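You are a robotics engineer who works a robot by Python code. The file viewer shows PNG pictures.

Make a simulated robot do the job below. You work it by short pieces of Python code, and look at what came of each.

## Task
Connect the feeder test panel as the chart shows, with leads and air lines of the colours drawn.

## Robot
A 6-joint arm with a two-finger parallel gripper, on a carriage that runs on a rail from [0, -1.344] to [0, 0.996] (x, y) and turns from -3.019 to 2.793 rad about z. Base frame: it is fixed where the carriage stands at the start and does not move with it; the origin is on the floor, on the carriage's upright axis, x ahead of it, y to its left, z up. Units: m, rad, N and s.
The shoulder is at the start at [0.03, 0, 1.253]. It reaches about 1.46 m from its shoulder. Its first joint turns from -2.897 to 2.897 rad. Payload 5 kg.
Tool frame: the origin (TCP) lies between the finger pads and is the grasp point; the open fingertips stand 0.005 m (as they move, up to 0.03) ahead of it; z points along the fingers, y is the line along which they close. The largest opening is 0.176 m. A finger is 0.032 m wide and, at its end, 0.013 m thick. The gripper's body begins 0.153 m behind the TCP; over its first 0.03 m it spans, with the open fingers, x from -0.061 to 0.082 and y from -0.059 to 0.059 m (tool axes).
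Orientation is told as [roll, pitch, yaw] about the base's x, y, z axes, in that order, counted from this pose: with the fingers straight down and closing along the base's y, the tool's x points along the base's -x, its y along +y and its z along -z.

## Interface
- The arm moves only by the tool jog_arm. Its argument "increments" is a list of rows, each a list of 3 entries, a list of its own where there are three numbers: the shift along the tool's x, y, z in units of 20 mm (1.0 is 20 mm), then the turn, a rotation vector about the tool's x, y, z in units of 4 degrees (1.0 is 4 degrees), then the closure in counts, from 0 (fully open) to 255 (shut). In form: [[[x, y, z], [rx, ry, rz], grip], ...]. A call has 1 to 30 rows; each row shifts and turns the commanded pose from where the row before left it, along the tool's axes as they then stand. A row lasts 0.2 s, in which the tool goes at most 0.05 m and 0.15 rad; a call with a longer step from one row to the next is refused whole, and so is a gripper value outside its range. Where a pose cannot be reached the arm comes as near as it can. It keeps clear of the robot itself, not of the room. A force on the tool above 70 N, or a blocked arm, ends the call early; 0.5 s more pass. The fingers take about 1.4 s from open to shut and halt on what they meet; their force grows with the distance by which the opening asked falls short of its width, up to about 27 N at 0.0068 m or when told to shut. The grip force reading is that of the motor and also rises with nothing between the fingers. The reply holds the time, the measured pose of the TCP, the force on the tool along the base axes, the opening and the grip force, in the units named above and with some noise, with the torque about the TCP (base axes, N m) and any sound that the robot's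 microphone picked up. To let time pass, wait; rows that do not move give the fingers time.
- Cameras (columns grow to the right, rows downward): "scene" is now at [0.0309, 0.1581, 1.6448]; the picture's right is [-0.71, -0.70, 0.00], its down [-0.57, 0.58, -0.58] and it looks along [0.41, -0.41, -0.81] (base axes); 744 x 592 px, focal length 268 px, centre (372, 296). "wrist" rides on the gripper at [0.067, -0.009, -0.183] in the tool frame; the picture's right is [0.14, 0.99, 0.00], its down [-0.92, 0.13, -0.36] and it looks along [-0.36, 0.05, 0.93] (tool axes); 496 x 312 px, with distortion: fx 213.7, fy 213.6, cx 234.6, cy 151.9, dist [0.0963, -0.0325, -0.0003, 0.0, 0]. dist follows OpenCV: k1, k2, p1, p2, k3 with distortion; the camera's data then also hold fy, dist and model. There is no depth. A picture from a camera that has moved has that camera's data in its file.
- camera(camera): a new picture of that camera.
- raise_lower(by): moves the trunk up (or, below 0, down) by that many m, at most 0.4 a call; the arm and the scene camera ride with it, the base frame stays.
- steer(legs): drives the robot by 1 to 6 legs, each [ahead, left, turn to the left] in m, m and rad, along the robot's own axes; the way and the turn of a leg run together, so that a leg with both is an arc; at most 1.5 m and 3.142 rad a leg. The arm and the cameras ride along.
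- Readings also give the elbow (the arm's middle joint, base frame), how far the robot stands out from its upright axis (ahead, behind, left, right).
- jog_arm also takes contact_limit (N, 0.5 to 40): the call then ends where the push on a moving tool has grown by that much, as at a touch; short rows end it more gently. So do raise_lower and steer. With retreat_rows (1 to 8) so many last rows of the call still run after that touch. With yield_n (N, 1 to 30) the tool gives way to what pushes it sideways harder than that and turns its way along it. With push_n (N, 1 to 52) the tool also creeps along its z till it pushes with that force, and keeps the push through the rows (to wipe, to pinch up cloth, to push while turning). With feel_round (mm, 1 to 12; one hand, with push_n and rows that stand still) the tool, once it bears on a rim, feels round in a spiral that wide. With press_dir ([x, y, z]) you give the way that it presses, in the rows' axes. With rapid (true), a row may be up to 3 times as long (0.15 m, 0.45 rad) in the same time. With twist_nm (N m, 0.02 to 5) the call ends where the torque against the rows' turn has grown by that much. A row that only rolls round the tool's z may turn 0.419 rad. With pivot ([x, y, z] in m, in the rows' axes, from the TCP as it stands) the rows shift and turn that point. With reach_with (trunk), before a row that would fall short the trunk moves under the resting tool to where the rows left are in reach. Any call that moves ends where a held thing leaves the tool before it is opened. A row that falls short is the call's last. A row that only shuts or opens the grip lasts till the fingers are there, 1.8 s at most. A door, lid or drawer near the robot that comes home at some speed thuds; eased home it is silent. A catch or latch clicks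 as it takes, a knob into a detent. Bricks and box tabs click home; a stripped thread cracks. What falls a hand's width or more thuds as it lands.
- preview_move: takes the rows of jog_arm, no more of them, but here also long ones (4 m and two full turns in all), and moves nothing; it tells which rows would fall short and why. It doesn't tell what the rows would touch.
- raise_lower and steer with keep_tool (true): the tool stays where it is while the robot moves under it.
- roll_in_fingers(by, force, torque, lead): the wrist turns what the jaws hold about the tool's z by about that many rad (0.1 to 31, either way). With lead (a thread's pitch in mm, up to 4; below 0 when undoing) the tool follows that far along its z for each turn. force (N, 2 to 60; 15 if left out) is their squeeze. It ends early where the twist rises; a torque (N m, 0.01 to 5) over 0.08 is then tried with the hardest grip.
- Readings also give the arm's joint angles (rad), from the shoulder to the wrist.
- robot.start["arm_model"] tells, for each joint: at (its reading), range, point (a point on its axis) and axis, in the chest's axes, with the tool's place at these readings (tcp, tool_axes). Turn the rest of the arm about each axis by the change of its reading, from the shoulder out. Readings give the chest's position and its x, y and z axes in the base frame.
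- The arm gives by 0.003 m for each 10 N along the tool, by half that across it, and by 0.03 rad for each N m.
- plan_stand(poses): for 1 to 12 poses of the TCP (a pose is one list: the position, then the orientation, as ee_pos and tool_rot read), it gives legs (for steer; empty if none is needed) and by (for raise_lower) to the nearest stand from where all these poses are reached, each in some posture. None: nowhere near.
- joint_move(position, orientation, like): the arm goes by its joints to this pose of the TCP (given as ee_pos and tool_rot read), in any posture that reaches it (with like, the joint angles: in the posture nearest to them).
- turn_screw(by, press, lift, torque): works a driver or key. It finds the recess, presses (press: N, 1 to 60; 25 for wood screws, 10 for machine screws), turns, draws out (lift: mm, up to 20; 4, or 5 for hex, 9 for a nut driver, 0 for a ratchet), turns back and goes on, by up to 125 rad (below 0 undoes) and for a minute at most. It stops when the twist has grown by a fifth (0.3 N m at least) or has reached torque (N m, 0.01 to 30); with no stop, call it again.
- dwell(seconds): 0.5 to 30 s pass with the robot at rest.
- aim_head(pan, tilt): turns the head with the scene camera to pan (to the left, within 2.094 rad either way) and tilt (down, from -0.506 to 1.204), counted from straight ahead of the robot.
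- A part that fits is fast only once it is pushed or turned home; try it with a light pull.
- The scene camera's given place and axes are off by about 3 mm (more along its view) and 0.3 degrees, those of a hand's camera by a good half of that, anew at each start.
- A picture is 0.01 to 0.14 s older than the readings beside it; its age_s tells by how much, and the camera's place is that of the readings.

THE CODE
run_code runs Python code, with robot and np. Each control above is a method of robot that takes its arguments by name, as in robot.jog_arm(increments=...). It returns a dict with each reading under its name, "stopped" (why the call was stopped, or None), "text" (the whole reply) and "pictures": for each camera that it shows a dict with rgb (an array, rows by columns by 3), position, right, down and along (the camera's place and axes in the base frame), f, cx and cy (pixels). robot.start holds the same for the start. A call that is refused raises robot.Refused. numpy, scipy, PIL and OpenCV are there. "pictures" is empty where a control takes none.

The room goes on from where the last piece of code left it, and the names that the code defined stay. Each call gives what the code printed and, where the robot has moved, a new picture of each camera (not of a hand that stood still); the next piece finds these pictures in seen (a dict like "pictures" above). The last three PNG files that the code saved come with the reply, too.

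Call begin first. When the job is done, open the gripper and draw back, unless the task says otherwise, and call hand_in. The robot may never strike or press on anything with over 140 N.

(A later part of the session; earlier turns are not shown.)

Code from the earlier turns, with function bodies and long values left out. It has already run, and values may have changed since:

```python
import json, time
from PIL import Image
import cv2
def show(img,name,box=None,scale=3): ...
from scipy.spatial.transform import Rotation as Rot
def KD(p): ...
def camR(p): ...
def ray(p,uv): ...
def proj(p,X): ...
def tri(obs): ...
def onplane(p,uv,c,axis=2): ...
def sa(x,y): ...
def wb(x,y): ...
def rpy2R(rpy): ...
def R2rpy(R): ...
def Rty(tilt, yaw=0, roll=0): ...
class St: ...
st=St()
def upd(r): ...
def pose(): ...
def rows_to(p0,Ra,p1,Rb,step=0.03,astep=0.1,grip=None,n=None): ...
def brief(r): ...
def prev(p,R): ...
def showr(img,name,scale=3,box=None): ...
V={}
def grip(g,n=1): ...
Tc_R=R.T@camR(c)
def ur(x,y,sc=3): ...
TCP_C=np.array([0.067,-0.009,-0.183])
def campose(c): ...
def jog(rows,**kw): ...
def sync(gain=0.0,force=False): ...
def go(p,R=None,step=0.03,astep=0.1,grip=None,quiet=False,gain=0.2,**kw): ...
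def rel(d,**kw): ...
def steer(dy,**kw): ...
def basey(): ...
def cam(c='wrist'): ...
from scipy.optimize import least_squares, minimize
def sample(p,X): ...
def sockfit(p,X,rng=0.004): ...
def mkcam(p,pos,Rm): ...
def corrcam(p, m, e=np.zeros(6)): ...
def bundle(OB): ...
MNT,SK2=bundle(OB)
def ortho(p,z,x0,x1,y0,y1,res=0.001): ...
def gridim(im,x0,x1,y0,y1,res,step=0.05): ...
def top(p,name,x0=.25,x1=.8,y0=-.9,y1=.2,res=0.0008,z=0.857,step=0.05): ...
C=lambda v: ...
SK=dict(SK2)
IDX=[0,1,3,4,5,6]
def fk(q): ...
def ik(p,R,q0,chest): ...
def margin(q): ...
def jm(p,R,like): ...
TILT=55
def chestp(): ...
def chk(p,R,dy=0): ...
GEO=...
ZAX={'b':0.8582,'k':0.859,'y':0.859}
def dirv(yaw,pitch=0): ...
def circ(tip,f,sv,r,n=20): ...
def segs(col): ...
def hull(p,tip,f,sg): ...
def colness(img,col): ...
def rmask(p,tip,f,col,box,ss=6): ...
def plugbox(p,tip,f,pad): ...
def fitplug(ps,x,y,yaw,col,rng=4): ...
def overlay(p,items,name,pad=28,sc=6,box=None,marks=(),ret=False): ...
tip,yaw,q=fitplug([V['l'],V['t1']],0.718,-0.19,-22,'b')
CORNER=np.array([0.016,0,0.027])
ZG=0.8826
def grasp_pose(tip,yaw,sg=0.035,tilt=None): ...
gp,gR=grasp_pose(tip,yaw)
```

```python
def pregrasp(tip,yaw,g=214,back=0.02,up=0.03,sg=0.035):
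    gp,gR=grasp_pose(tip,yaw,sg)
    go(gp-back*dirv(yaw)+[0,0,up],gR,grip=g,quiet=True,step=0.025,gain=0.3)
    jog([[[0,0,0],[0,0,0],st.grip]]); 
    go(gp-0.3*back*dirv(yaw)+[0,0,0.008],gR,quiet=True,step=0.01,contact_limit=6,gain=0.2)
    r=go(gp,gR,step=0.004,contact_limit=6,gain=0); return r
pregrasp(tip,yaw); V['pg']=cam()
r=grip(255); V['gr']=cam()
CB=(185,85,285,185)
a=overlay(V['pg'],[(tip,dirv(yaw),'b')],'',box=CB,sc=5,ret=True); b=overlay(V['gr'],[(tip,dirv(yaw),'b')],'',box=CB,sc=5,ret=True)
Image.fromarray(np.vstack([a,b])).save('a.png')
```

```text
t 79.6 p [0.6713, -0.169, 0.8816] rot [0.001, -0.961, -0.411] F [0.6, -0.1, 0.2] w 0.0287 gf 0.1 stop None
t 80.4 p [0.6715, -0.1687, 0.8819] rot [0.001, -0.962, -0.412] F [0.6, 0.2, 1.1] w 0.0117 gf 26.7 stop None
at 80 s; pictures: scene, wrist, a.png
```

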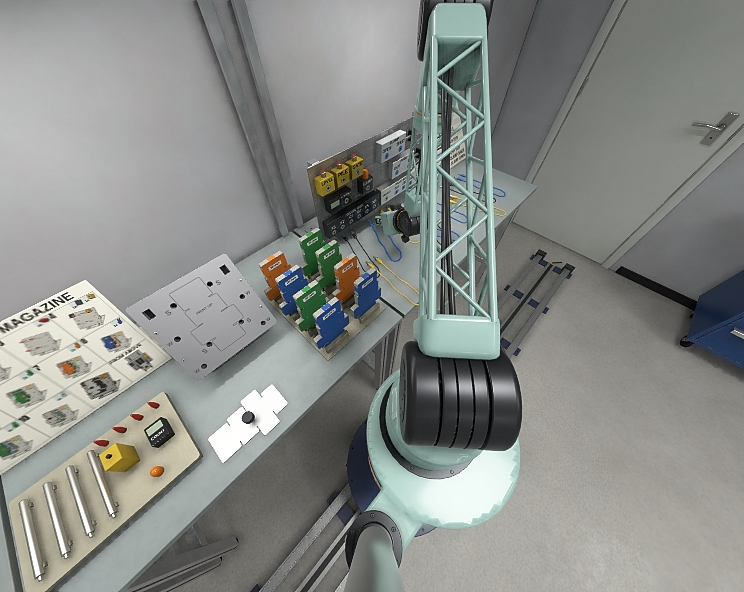

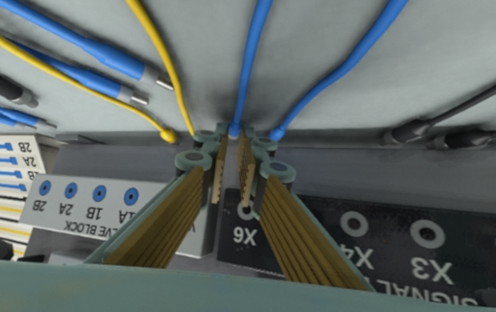

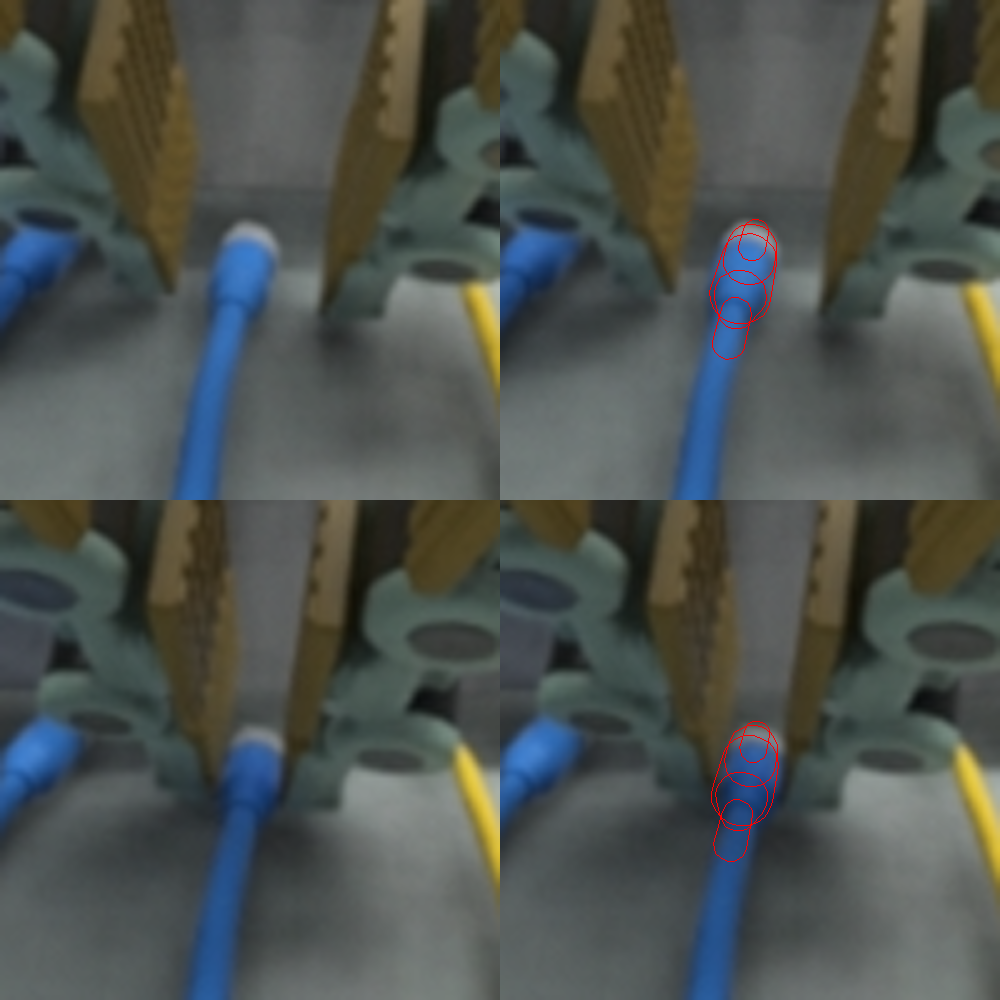

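```python
f=dirv(yaw)
rel(-0.04*f+[0,0,0.02],step=0.01,quiet=True)
go([0.58,-0.14,1.0],Rty(55,0),step=0.02); V['h1']=cam(); S1=cam('scene')
go([0.52,-0.12,1.2],Rty(55,0),step=0.02); V['h2']=cam(); S2=cam('scene')
a=cv2.resize(S1['rgb'][150:330,300:480],None,fx=3,fy=3,interpolation=cv2.INTER_CUBIC);b=cv2.resize(S2['rgb'][110:290,300:480],None,fx=3,fy=3,interpolation=cv2.INTER_CUBIC)
Image.fromarray(np.hstack([a,b])).save('a.png')
showr(V['h1']['rgb'],'b',2)
```

```text
t 83.7 p [0.5806, -0.1407, 0.9999] rot [0.0, -0.96, 0.005] F [0.8, 0.0, -0.2] w 0.0117 gf 26.4 stop None
t 87.5 p [0.5197, -0.1204, 1.2002] rot [-0.005, -0.957, 0.005] F [0.3, 0.1, -1.6] w 0.0117 gf 26.4 stop None
at 89 s; pictures: scene, wrist, a.png, b.png
```

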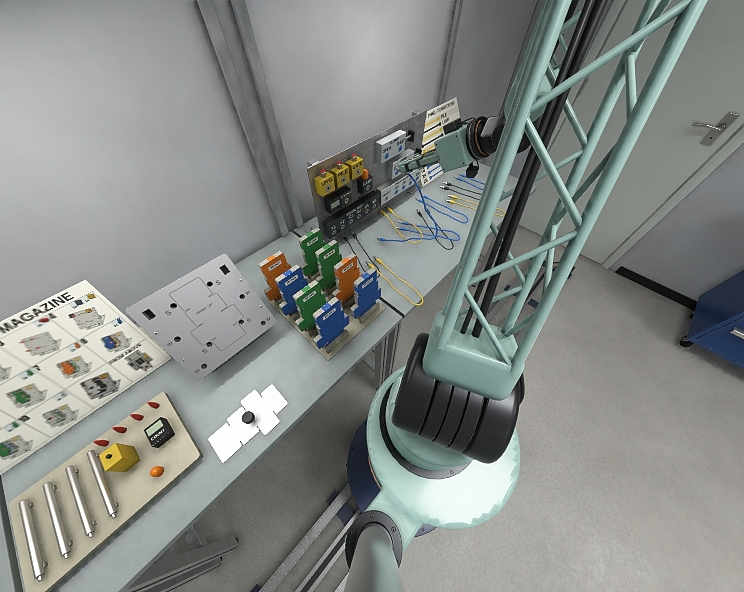

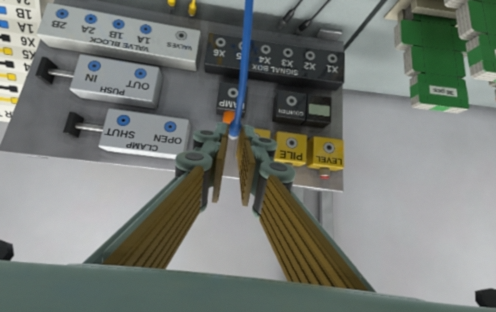

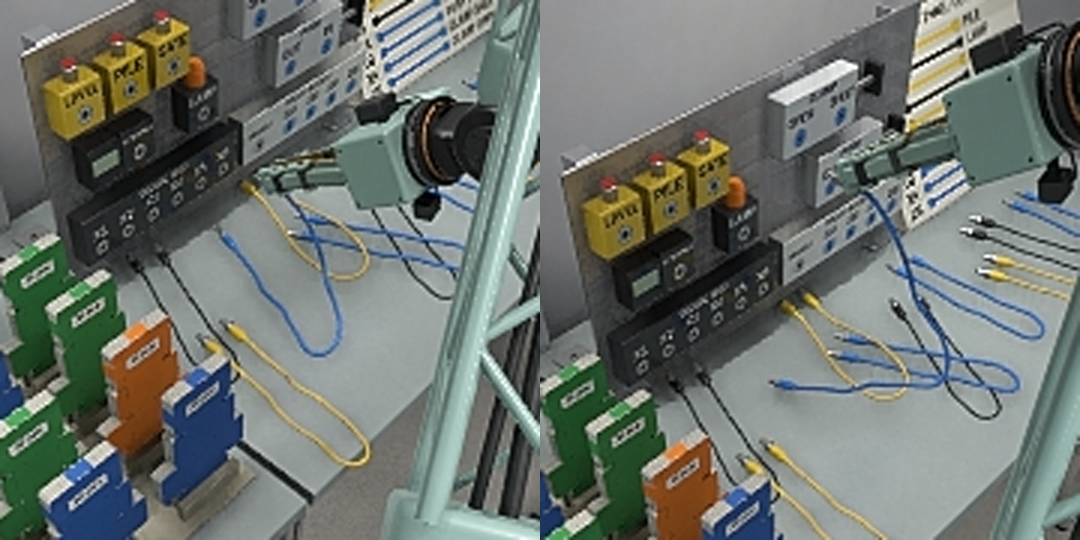

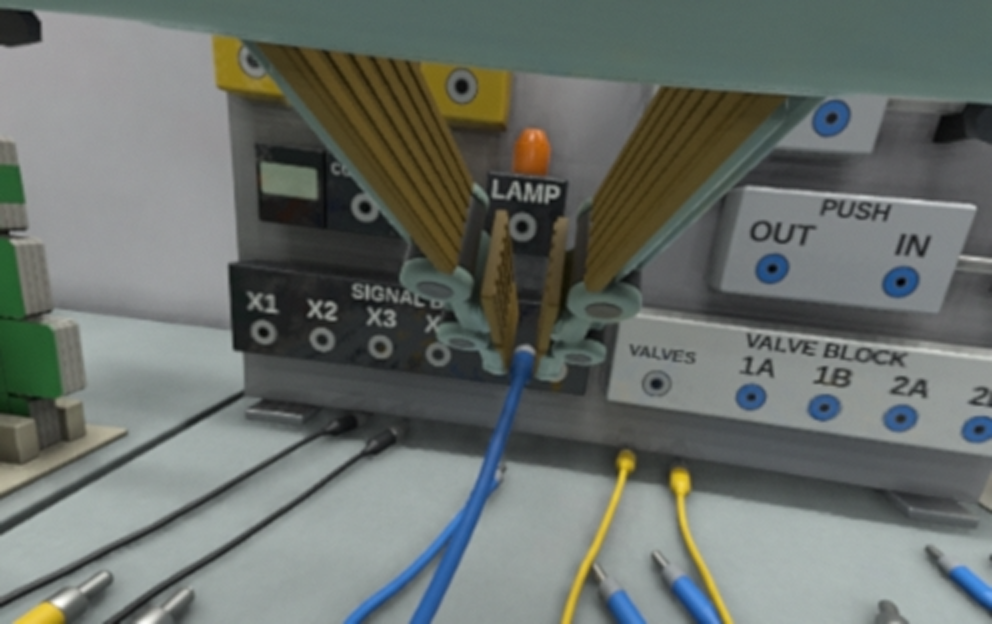

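```python
print(chk([0.55,-0.12,1.47],Rty(55)))
go([0.56,-0.12,1.47],step=0.02)
S1=cam('scene')
steer(-0.70)
upd(robot.dwell(seconds=1.5))
S2=cam('scene')
a=cv2.resize(S1['rgb'][40:290,320:500],None,fx=3,fy=3,interpolation=cv2.INTER_CUBIC);b=cv2.resize(S2['rgb'][40:290,320:500],None,fx=3,fy=3,interpolation=cv2.INTER_CUBIC)
Image.fromarray(np.hstack([a,b])).save('a.png')
```

```text
(array([ 1.13,  0.18,  1.98, -1.93, -0.91,  1.25]), 0.58)
t 94.3 p [0.5593, -0.1197, 1.471] rot [-0.001, -0.966, 0.006] F [-0.1, -0.6, -0.4] w 0.0117 gf 26.3 stop None
t 99.4 p [0.5611, -0.8221, 1.4703] rot [-0.005, -0.958, 0.004] F [0.3, 0.4, 0.3] w 0.0117 gf 26.5 stop None
 base [0.0002, -0.3033, 1.2532]
at 102 s; pictures: scene, wrist, a.png
```

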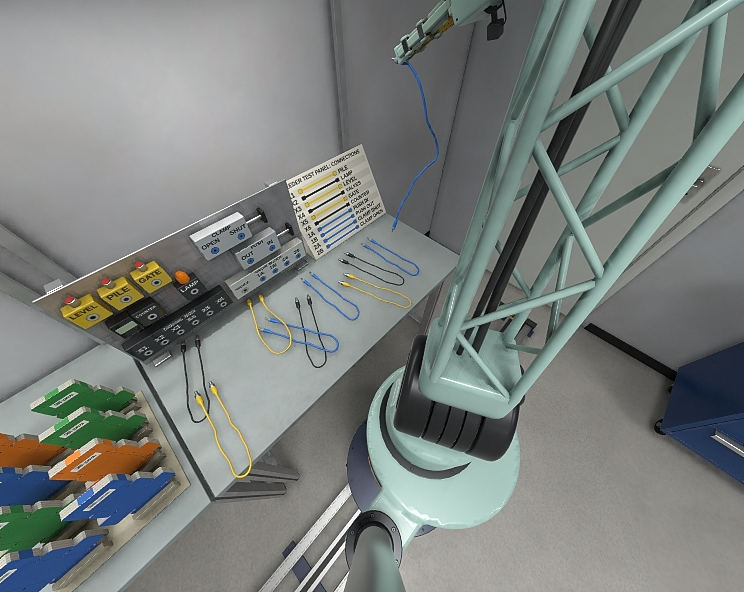

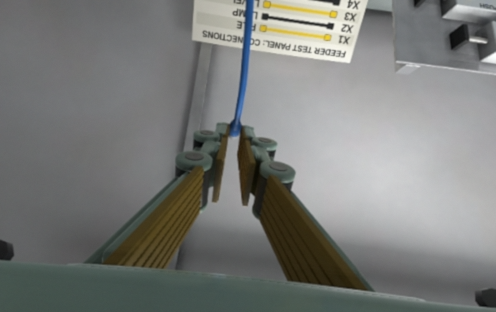

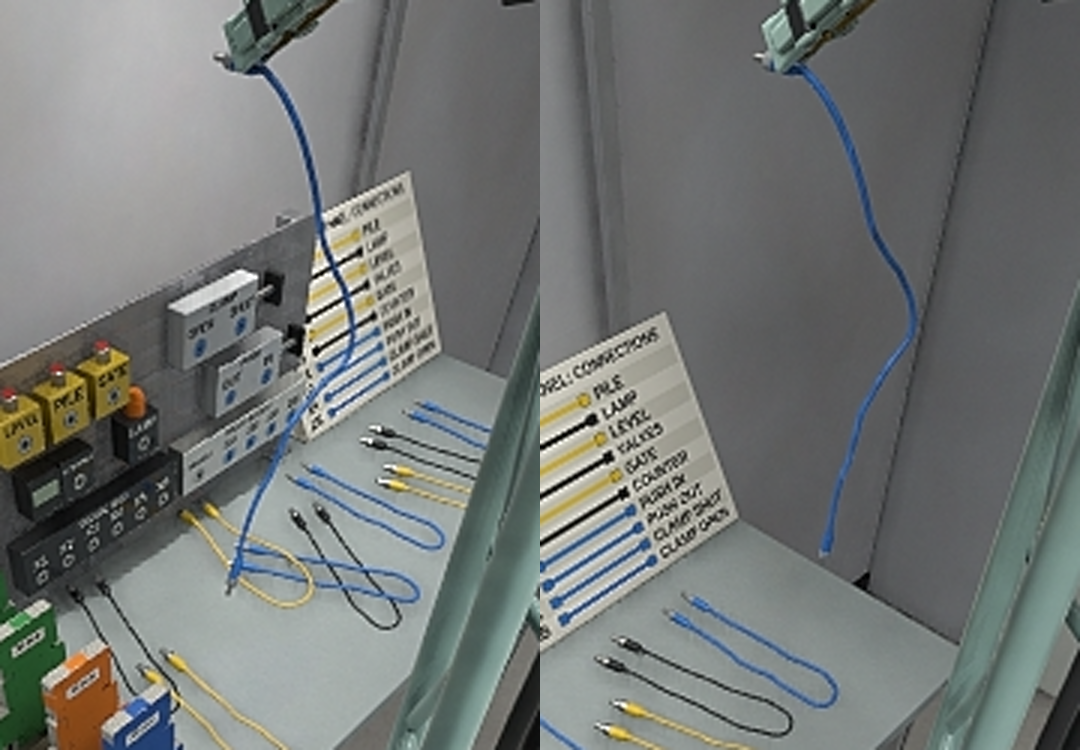

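```python
def crop(p,box,sc=3):
    x0,y0,x1,y1=box; return cv2.resize(p['rgb'][y0:y1,x0:x1],None,fx=sc,fy=sc,interpolation=cv2.INTER_CUBIC)
ims=[]
for P in ([0.62,-0.86,1.37],[0.57,-0.86,1.28],[0.53,-0.86,1.18]):
    go(P,step=0.015,quiet=True); ims.append(crop(cam('scene'),(330,90,470,300)))
Image.fromarray(np.hstack(ims)).save('a.png')
```

```text
at 115 s; pictures: scene, wrist, a.png
```

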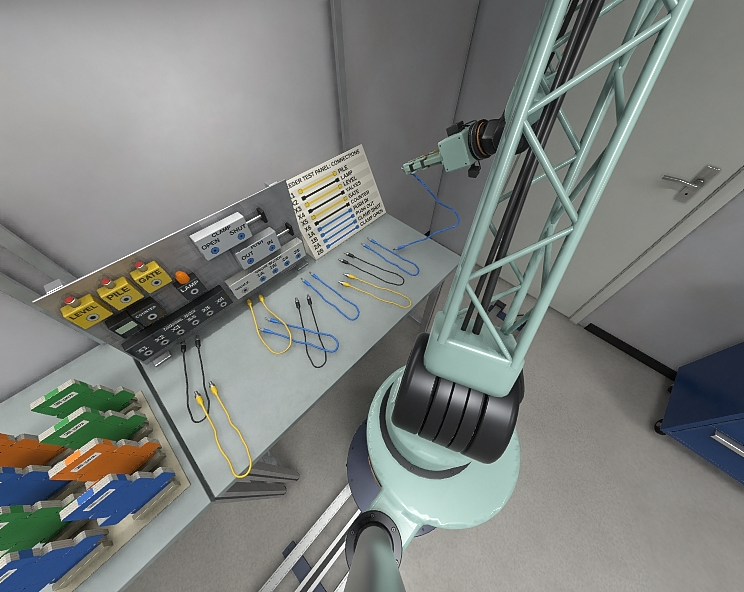

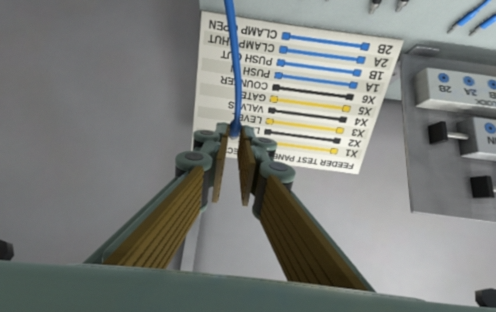

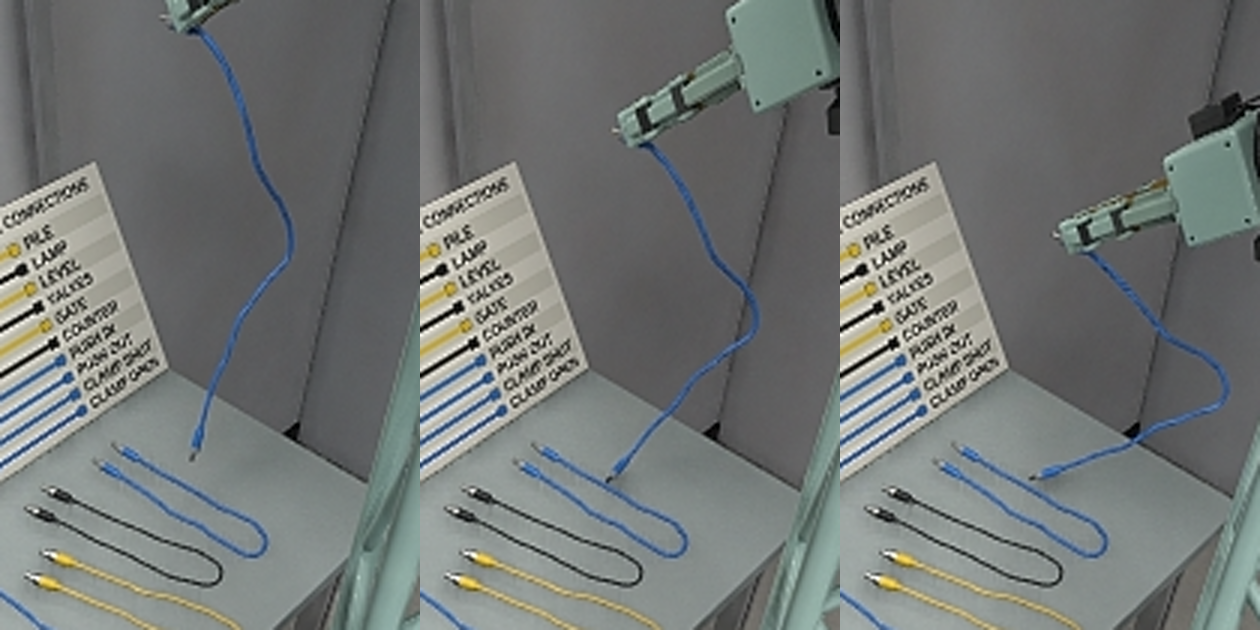

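```python
ims=[]
for P,yw in (([0.58,-0.85,1.08],-10),([0.61,-0.85,0.98],-15),([0.62,-0.86,0.91],-15)):
    print(chk(P,Rty(55,yw))); go(P,Rty(55,yw),step=0.015,quiet=True); ims.append(crop(cam('scene'),(330,150,480,300)))
Image.fromarray(np.hstack(ims)).save('a.png')
```

```text
(array([ 1.06,  0.69,  2.28, -0.99, -0.86,  0.18]), 0.29)
(array([ 0.98,  0.86,  2.27, -0.73, -0.95,  0.01]), 0.29)
(array([ 0.98,  0.99,  2.21, -0.69, -1.  , -0.05]), 0.35)
at 121 s; pictures: scene, wrist, a.png
```

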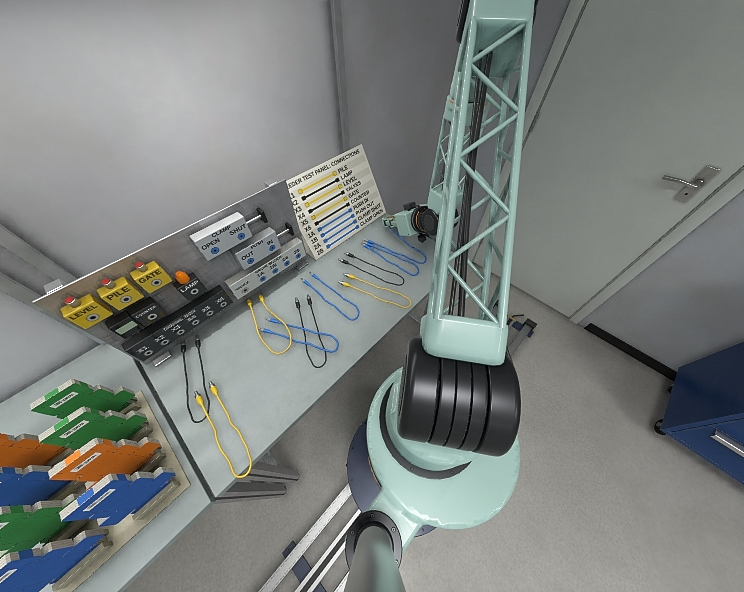

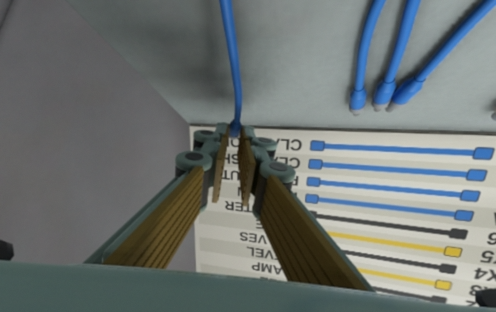

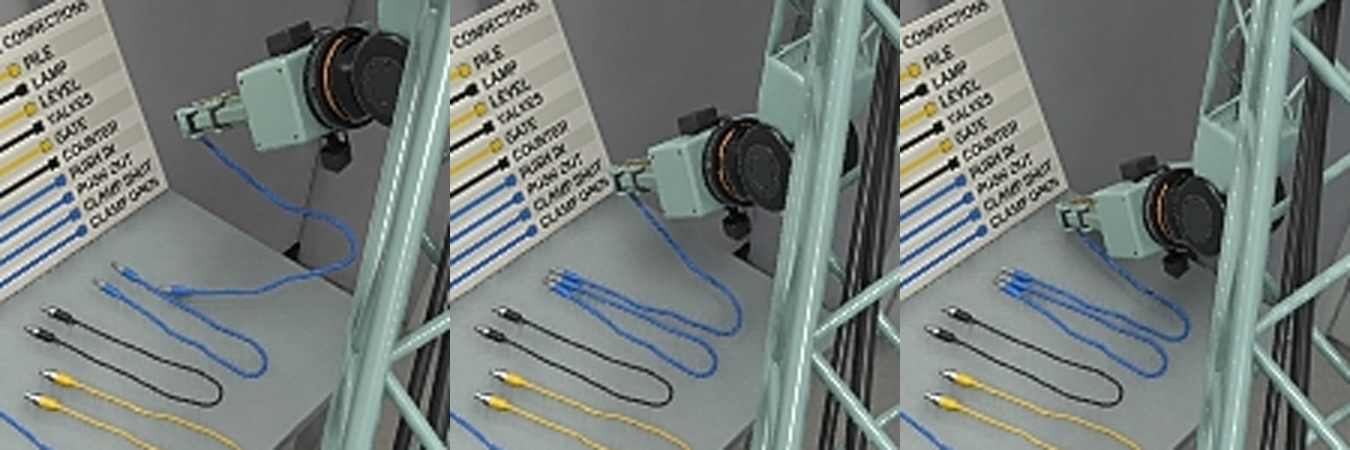

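```python
go([0.55,-0.88,0.895],Rty(55,0),step=0.01,quiet=True)
go([0.55,-0.88,0.884],step=0.005,contact_limit=5)
grip(214); rel([-0.01,0,0.06],step=0.02,quiet=True)
go([0.52,-0.80,1.06],Rty(30,0),quiet=True); V['l']=cam()
top(V['l'],'a',.35,.72,-.98,-.5,0.0006)
```

```text
t 124.4 p [0.5493, -0.8798, 0.8849] rot [0.0, -0.96, 0.005] F [0.4, -0.8, -1.0] w 0.0117 gf 26.5 stop None
t 124.9 p [0.5492, -0.8797, 0.8851] rot [-0.001, -0.96, 0.005] F [0.5, 0.0, -0.5] w 0.028 gf 0.1 stop None
at 128 s; pictures: scene, wrist, a.png
```

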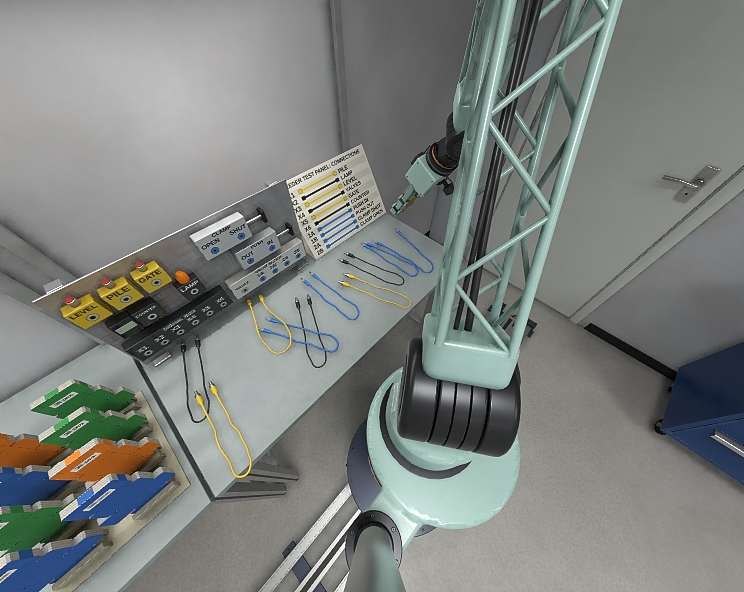

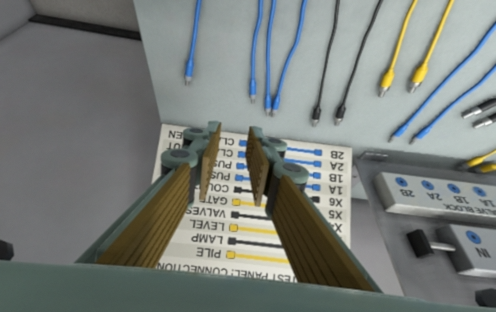

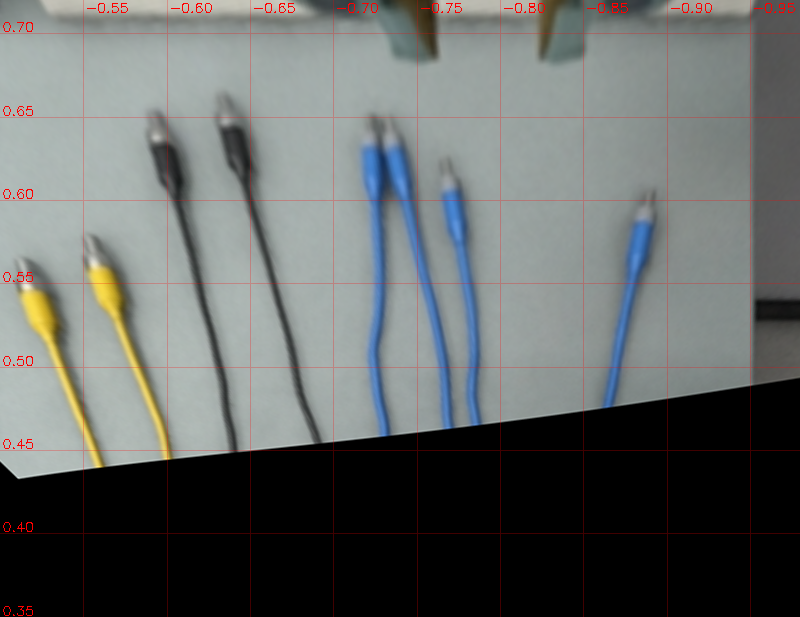

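```python
steer(0.36-basey())
go([0.61,-0.24,0.95],Rty(35,-8),grip=120); V['l']=cam()
tip,yaw,q=fitplug([V['l']],0.743,-0.24,-16,'y'); print(tip,yaw,q)
print(fitplug([V['t1'],V['t2']],0.743,-0.24,-16,'y'))
t2,y2,q=fitplug([V['l']],0.735,-0.278,-10,'y'); print(t2,y2,q)
overlay(V['l'],[(tip,dirv(yaw),'y'),(t2,dirv(y2),'y')],'a',pad=35,sc=5)
print(onplane(corrcam(V['p2'],MNT),ur(818,640),0.709,0),onplane(corrcam(V['p2'],MNT),ur(785,632),0.709,0))
```

```text
t 131.8 p [0.5219, -0.1373, 1.06] rot [-0.001, -0.52, 0.002] F [0.3, 0.2, 0.3] w 0.028 gf 0.1 stop None
 base [0.0009, 0.3561, 1.2529]
t 133.5 p [0.6114, -0.238, 0.9516] rot [0.004, -0.608, -0.139] F [-0.4, 0.4, 0.9] w 0.0933 gf 0.0 stop None
[ 0.7486 -0.2415  0.859 ] -19.288730462350102 0.948883844305981
(array([ 0.7487, -0.2406,  0.859 ]), np.float64(-17.37320648188019), np.float64(0.9161732777770777))
[ 0.7361 -0.2792  0.859 ] -13.541217804412295 0.9424288671567559
[ 0.709  -0.2069  0.9153] [ 0.709  -0.1887  0.9174]
at 133 s; pictures: scene, wrist, a.png
```

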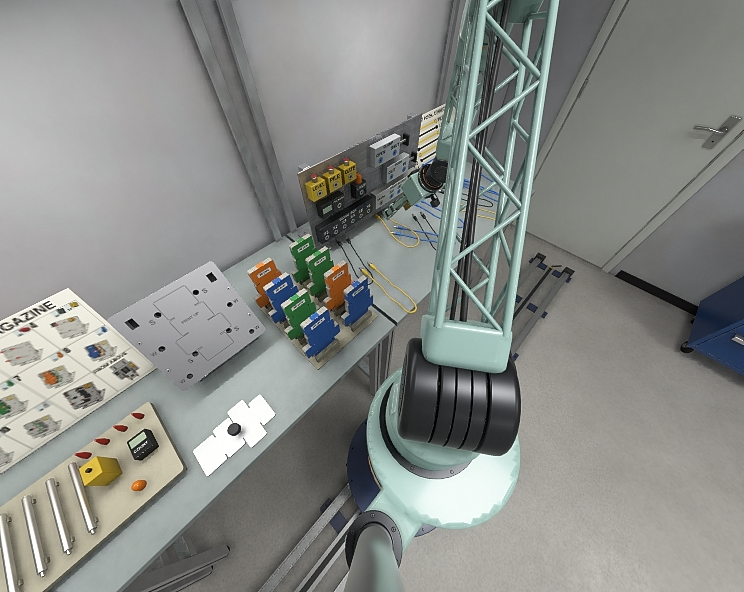

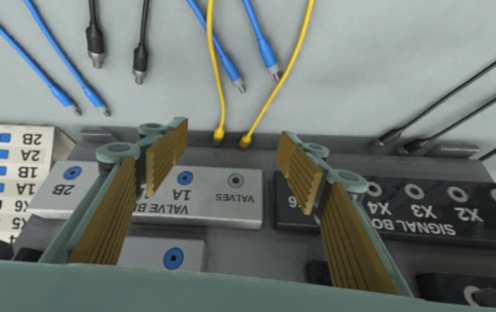

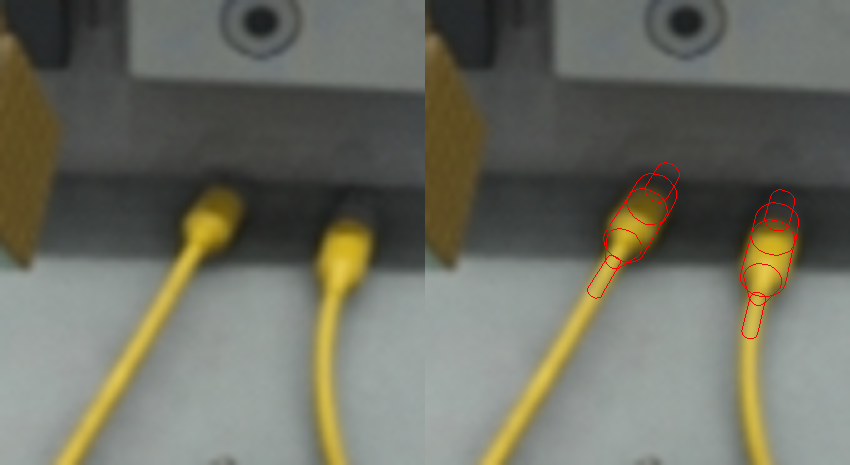

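```python
for c in GEO: GEO[c].update(se=.042,rt0=GEO[c]['r']*.7,rt1=GEO[c]['rc']*1.2,st=.051)
def segs(col):
    g=GEO[col]; return dict(pin=(0,g['rp'],.012,g['rp']),collar=(.012,g['rk'],.021,g['rk']),body=(.021,g['r'],g['se'],g['r']),taper=(g['se'],g['rt0'],g['st'],g['rt1']),cable=(g['st'],g['rc'],.066,g['rc']))
def colness(img,col):
    im=img.astype(np.float32)+4; r,g,b=im[...,0],im[...,1],im[...,2]
    if col=='b': return np.clip(((b-r)/(b+r)-0.02)/0.5,0,1)
    if col=='y': return np.clip(((r-b)/(r+b)+0.02)/0.72,0,1)
    v=im.max(-1); return np.clip((125-v)/85,0,1)
def geofit(col,items):
    keys=['r','rc','se','rt0','rt1']; g0=np.array([GEO[col][k] for k in keys])*1e3; D=[];x0=list(g0)+[ZAX[col]*1e3]
    for vs,a in items:
        tip,yaw,q=fitplug([V[v] for v in vs],*a,col); x0+=[tip[0]*1e3,tip[1]*1e3,yaw]; d=[]
        for v in vs:
            p=corrcam(V[v],MNT); box=plugbox(p,tip,dirv(yaw),14); w=np.zeros((box[3]-box[1],box[2]-box[0]),np.uint8)
            cv2.fillConvexPoly(w,np.round(hull(p,tip,dirv(yaw),(.017,.012,.056,.012))-box[:2]).astype(np.int32),1); d.append((p,box,w>0,colness(p['rgb'],col)[box[1]:box[3],box[0]:box[2]]))
        D.append(d)
    def res(x):
        for k,v in zip(keys,x): GEO[col][k]=v*1e-3
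        out=[]
        for i,d in enumerate(D):
            a=x[6+3*i:9+3*i]; tip=np.array([a[0],a[1],x[5]])*1e-3
            for p,b,w,c in d:
                m=rmask(p,tip,dirv(a[2]),col,b)[w]; A=np.c_[m,np.ones(len(m))]; out.append(A@np.linalg.lstsq(A,c[w],rcond=None)[0]-c[w])
        return np.concatenate(out)
    x0=np.array(x0); o=least_squares(lambda d:res(x0+d-10),np.full(len(x0),10.),diff_step=0.025); x=x0+o.x-10; res(x); print(col,dict(zip(keys+['z'],np.round(x[:6],2))),np.round(x[6:],1),np.sqrt(np.mean(o.fun**2)))
geofit('y',[(['m3','t3','t2'],(.5753,-.5566,19)),(['m3','t3','t2'],(.562,-.517,19))])
geofit('b',[(['m1','t3'],(.6507,-.7645,3)),(['m1','t3','touch'],(.649,-.723,3))])
geofit('k',[(['m2','t3'],(.6587,-.635,14)),(['m3','t2','t1','t3'],(.616,-.359,-28))])
tip,yaw,q=fitplug([V['l'],V['t1'],V['t2']],0.746,-0.24,-16,'y'); print(tip,yaw,q)
overlay(V['l'],[(tip,dirv(yaw),'y')],'a',pad=15,sc=6)
```

```text
y {'r': np.float64(6.86), 'rc': np.float64(2.18), 'se': np.float64(40.52), 'rt0': np.float64(5.55), 'rt1': np.float64(2.23), 'z': np.float64(857.83)} [ 575.3 -556.3   19.6  561.6 -516.4   20. ] 0.058972211506226384
b {'r': np.float64(5.94), 'rc': np.float64(2.97), 'se': np.float64(37.86), 'rt0': np.float64(5.99), 'rt1': np.float64(2.94), 'z': np.float64(856.84)} [ 651.3 -764.1    4.4  648.3 -722.1    4.5] 0.08516161857088617
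k {'r': np.float64(6.95), 'rc': np.float64(1.93), 'se': np.float64(40.65), 'rt0': np.float64(5.94), 'rt1': np.float64(2.27), 'z': np.float64(855.97)} [ 660.1 -635.2   14.3  616.4 -359.6  -25.9] 0.13761936722742113
[ 0.7484 -0.241   0.859 ] -18.40963536499975 0.9338550097337843
at 133 s; pictures: a.png
```

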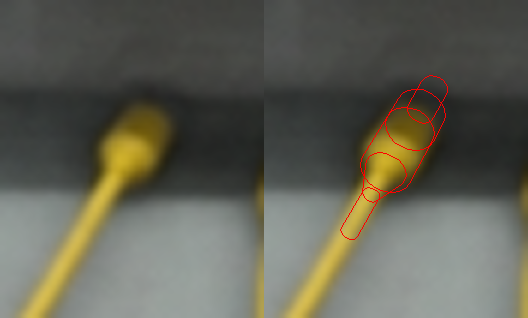

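```python
ZAX={'b':0.8568,'k':0.8578,'y':0.8578}
GEO['k'].update({k:GEO['y'][k] for k in('r','se','rt0','rt1')}); GEO['k']['rc']=0.0021
CORNER=np.array([0.016,0,0.0298]); ZC=0.8526
def grasp_pose(tip,yaw,sg=0.033,tilt=None):
    R=Rty(TILT if tilt is None else tilt,yaw); c=tip-sg*dirv(yaw); c[2]=ZC
    return c-R@CORNER,R
def pregrasp(tip,yaw,g=214,back=0.02,up=0.03,sg=0.033):
    gp,gR=grasp_pose(tip,yaw,sg)
    go(gp-back*dirv(yaw)+[0,0,up],gR,grip=g,quiet=True,step=0.025,gain=0.3)
    jog([[[0,0,0],[0,0,0],st.grip]]); 
    r=go(gp-0.3*back*dirv(yaw)+[0,0,0.008],gR,quiet=True,step=0.01,contact_limit=6,gain=0.2)
    if r['stopped']: return r
    r=go(gp,gR,step=0.004,contact_limit=6,gain=0); return r
tip,yaw,q=fitplug([V['l'],V['t1'],V['t2']],0.746,-0.24,-16,'y'); print(tip,yaw,q,grasp_pose(tip,yaw)[0])
grip(218)
pregrasp(tip,yaw,g=218,back=0.05,up=0.025); V['pg']=cam()
overlay(V['pg'],[(tip,dirv(yaw),'y')],'a',box=CB,sc=5)
```

```text
[ 0.7493 -0.2411  0.8578] -18.60896971627234 0.9191429121611661 [ 0.7036 -0.2257  0.8828]
t 134.4 p [0.6119, -0.2376, 0.9513] rot [0.001, -0.611, -0.136] F [-0.5, 0.6, 0.4] w 0.0254 gf 0.0 stop None
t 140.0 p [0.7019, -0.2247, 0.8843] rot [-0.002, -0.959, -0.325] F [-2.3, 0.4, -1.1] w 0.0253 gf 0.1 stop stopped in row 5: the force on the tool changed by as much as was asked; the commanded pose now lies on the row's line, as far along as the tool got
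at 140 s; pictures: scene, wrist, a.png
```

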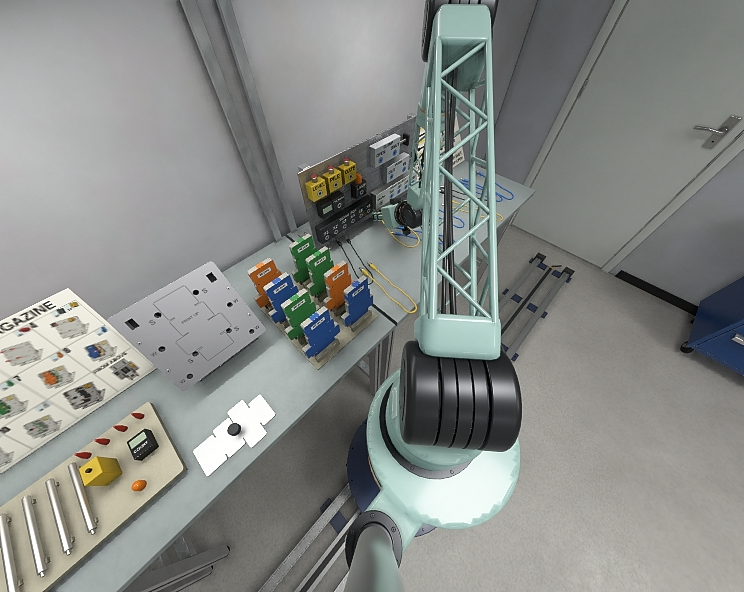

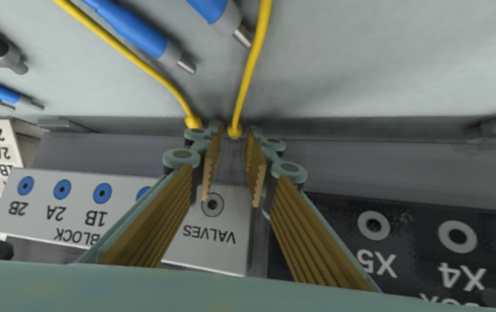

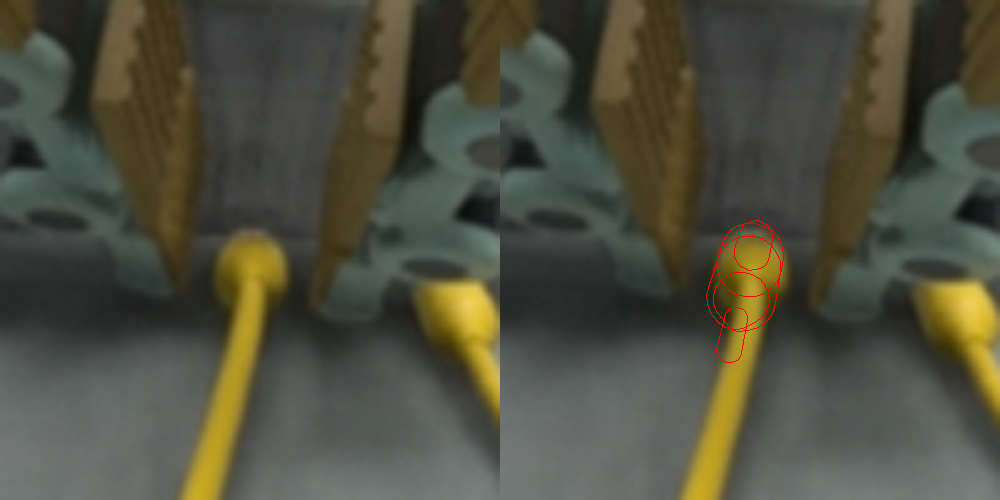

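```python
f=dirv(yaw)
rel(-0.002*f,quiet=True); grip(255)
rel(-0.04*f+[0,0,0.004],step=0.008,quiet=True,contact_limit=10)
go([0.60,-0.13,0.90],Rty(55,-5),step=0.012); V['h1']=cam()
go([0.60,-0.125,0.886],Rty(55,-5),step=0.004,contact_limit=4); grip(214)
rel([-0.01,0,0.03],quiet=True,step=0.015)
go([0.60,-0.14,0.95],Rty(30,0),grip=120,quiet=True); V['l']=cam()
show(V['h1']['rgb'][::-1,::-1].copy(),'b',(210,140,310,240),5)
top(V['l'],'a',.45,.76,-.4,.05,0.0006)
```

```text
t 141.5 p [0.7003, -0.225, 0.8838] rot [-0.003, -0.961, -0.325] F [0.7, 0.1, 1.4] w 0.0145 gf 26.7 stop None
t 145.9 p [0.6013, -0.1292, 0.8987] rot [0.006, -0.966, -0.088] F [-0.4, -0.3, -1.1] w 0.0139 gf 26.8 stop None
t 147.2 p [0.5994, -0.1257, 0.8859] rot [-0.006, -0.961, -0.082] F [0.6, 0.3, -0.5] w 0.0139 gf 26.6 stop None
t 147.7 p [0.6004, -0.1256, 0.8863] rot [-0.004, -0.959, -0.082] F [-0.1, -0.1, 0.1] w 0.0279 gf 0.0 stop None
at 150 s; pictures: scene, wrist, b.png, a.png
```

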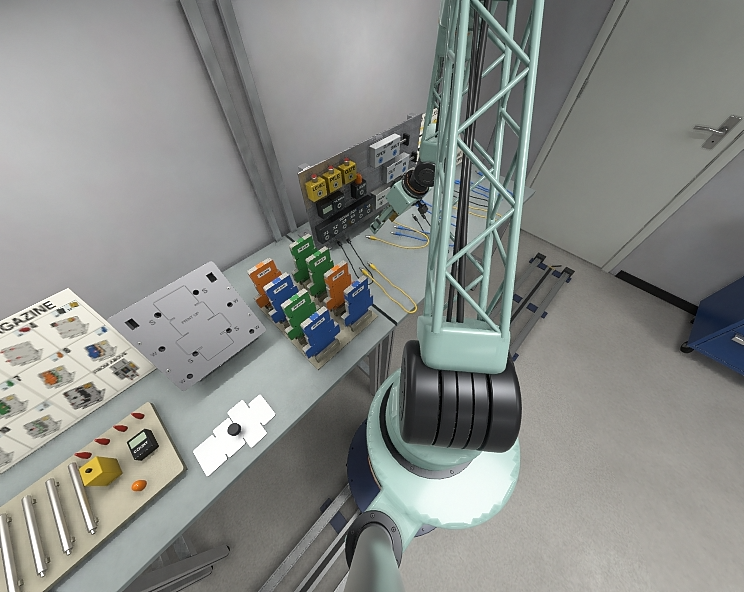

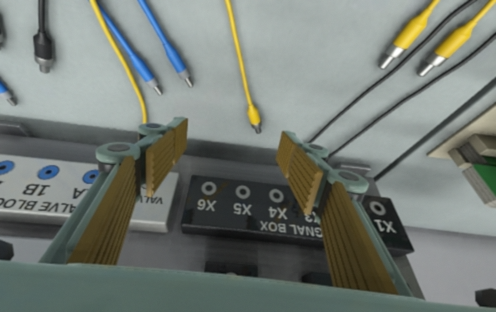

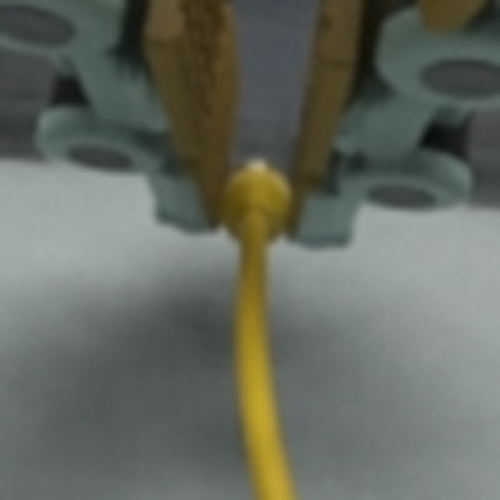

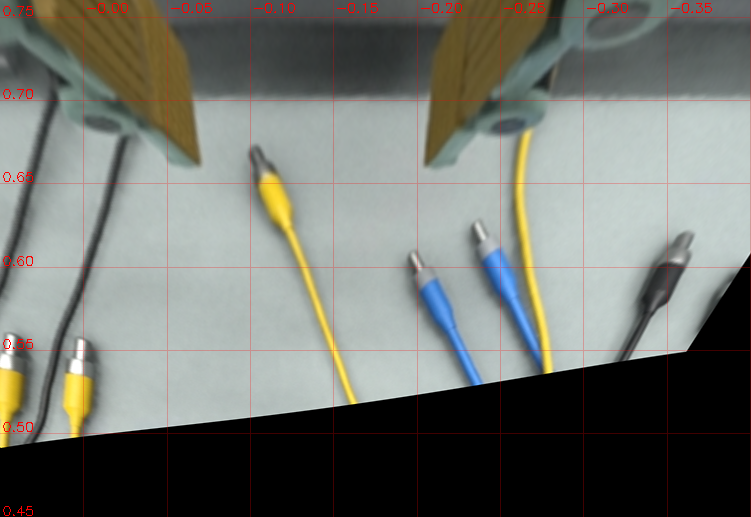

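```python
def fit5(ps,tip,yaw,pitch,col,prior=None,rng=4,s1=.054):
    ps=[p if 'fixed' in p else corrcam(p,MNT) for p in ps]; cs=[colness(p['rgb'],col) for p in ps]
    c0=np.array(tip)-.03*dirv(yaw,pitch)
    def T(v): f=dirv(yaw+v[3],pitch+v[4]); return c0+v[:3]*1e-3+.03*f,f
    v=np.zeros(5)
    for it in range(2):
        t,f=T(v); D=[]
        for p,c in zip(ps,cs):
            box=plugbox(p,t,f,16); x0,y0,x1,y1=box; w=np.zeros((y1-y0,x1-x0),np.uint8)
            cv2.fillConvexPoly(w,np.round(hull(p,t,f,(.017,.011,s1,.011))-[x0,y0]).astype(np.int32),1); D.append((p,box,w>0,c[y0:y1,x0:x1]))
        def sc(v):
            t,f=T(v); return np.array([np.corrcoef(rmask(p,t,f,col,b)[w]+1e-7*np.arange(w.sum()),c[w])[0,1] for p,b,w,c in D])
        def cost(v): return 1-sc(v).mean()+(0 if prior is None else prior(*T(v),v))
        if it==0 and rng: v=min((np.array([a,b,0,0,0.]) for a in(-rng,0,rng) for b in(-rng,0,rng)),key=cost)
        o=minimize(cost,v,method='Nelder-Mead',options=dict(xatol=.05,fatol=1e-4,maxfev=600,initial_simplex=v+np.vstack([np.zeros(5),np.diag([2,2,1.5,4,5.])]))); v=o.x
    t,f=T(v); return t,yaw+v[3],pitch+v[4],np.round(sc(v),3)
go([0.58,-0.02,0.96],Rty(30,-15),grip=60,quiet=True); V['la']=cam()
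go([0.60,-0.20,0.95],Rty(35,25),quiet=True); V['lb']=cam()
t0,y0,q=fitplug([V['l']],0.672,-0.103,20,'y')
tip,yaw,pit,q=fit5([V['l'],V['la'],V['lb']],t0,y0,0,'y'); print(t0,y0,tip,yaw,pit,q)
def strip(ims,name):
    h=max(i.shape[0] for i in ims); Image.fromarray(np.hstack([np.pad(i,((0,h-i.shape[0]),(0,4),(0,0))) for i in ims])).save(name+'.png')
strip([overlay(V[v],[(tip,dirv(yaw,pit),'y')],'',pad=12,sc=5,ret=True) for v in('l','la','lb')],'a')
```

```text
[ 0.6675 -0.1031  0.8578] 23.47986917755618 [ 0.6666 -0.103   0.8596] 23.56305652049721 1.0283996489017628 [0.982 0.979 0.978]
at 154 s; pictures: scene, wrist, a.png
```

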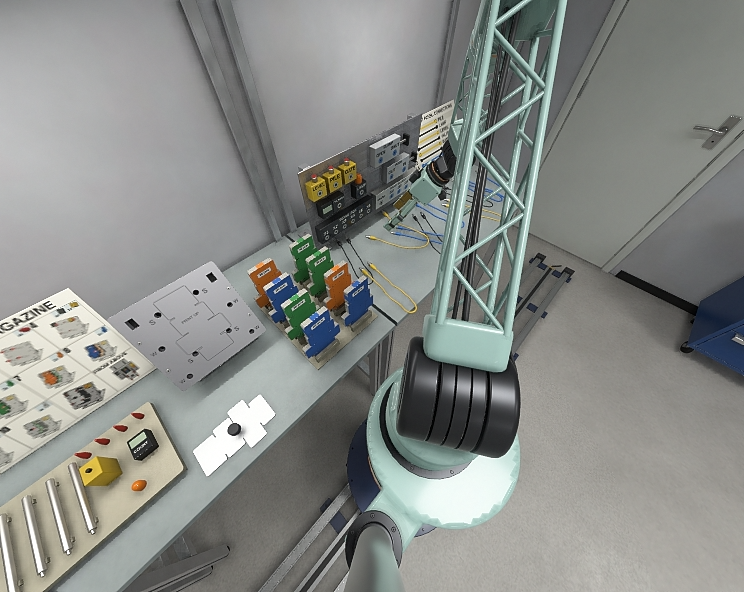

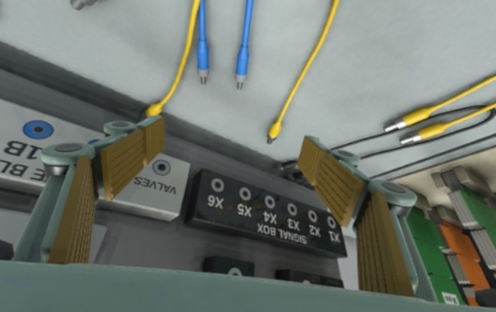

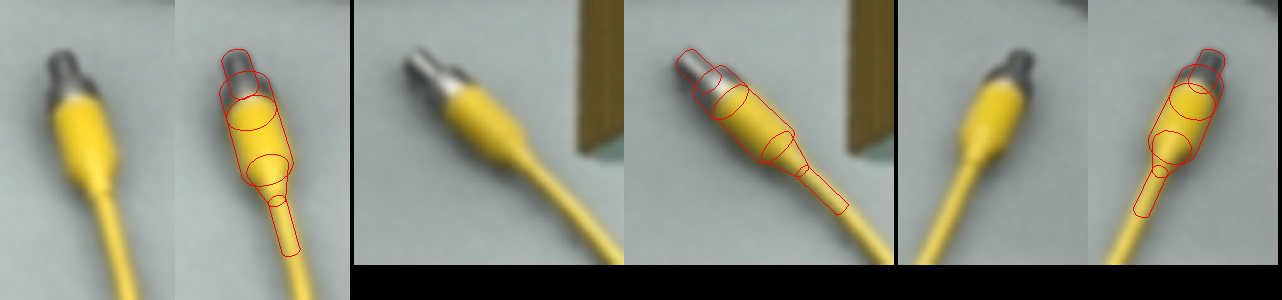

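```python
RN=Rty(55,0)
def handcam(p):
    q=mkcam(p,RN@(TCP_C+MNT[:3]*1e-3),RN@Rot.from_rotvec(MNT[3:]*1e-3).as_matrix()@Tc_R); q['fixed']=1; return q
def nominal_tip(col,sg=0.033): return RN@CORNER+np.array([sg,0,ZAX[col]-ZC])
def inhand(p,col,sg=0.033,name=None):
    h=handcam(p); t0=nominal_tip(col,sg)
    pr=lambda t,f,v: 0.002*((v[0]/1.5)**2+(v[3]/3)**2+(v[4]/8)**2)
    t,yw,pt,q=fit5([h],t0,0,0,col,prior=pr,rng=0,s1=.048)
    print('inhand tip-nominal mm',np.round((t-t0)*1e3,1),'yaw %.1f pitch %.1f'%(yw,pt),q)
    im=overlay(h,[(t,dirv(yw,pt),col)],'',box=(210,100,260,160),sc=7,ret=True)
    if name: Image.fromarray(im).save(name+'.png')
    return t,yw,pt,im
pregrasp(tip,yaw); V['pg']=cam(); grip(255); V['gr']=cam()
rel([0,0,0.03],step=0.01,quiet=True)
go(np.array([0.63,SK['X5'][1],0.962]),RN,step=0.015); V['h1']=cam()
o=[inhand(V[v],'y') for v in('pg','gr','h1')]; strip([a[3] for a in o[1:]],'a')
```

```text
t 158.3 p [0.6227, -0.1224, 0.8828] rot [0.007, -0.964, 0.409] F [-0.5, 0.5, 0.7] w 0.0276 gf 0.0 stop None
t 159.0 p [0.623, -0.1223, 0.8829] rot [0.0, -0.953, 0.413] F [0.1, -0.3, 1.2] w 0.0138 gf 26.9 stop None
t 161.7 p [0.6301, -0.1188, 0.9611] rot [0.001, -0.957, -0.004] F [0.9, 0.1, -0.4] w 0.0138 gf 26.3 stop None
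inhand tip-nominal mm [ 0.5 -0.6  1.6] yaw -0.8 pitch 3.8 [0.969]
inhand tip-nominal mm [-0.2 -0.3  1.6] yaw 1.1 pitch 3.0 [0.877]
inhand tip-nominal mm [-0.1  0.7  2. ] yaw 2.9 pitch 2.2 [0.856]
at 162 s; pictures: scene, wrist, a.png
```

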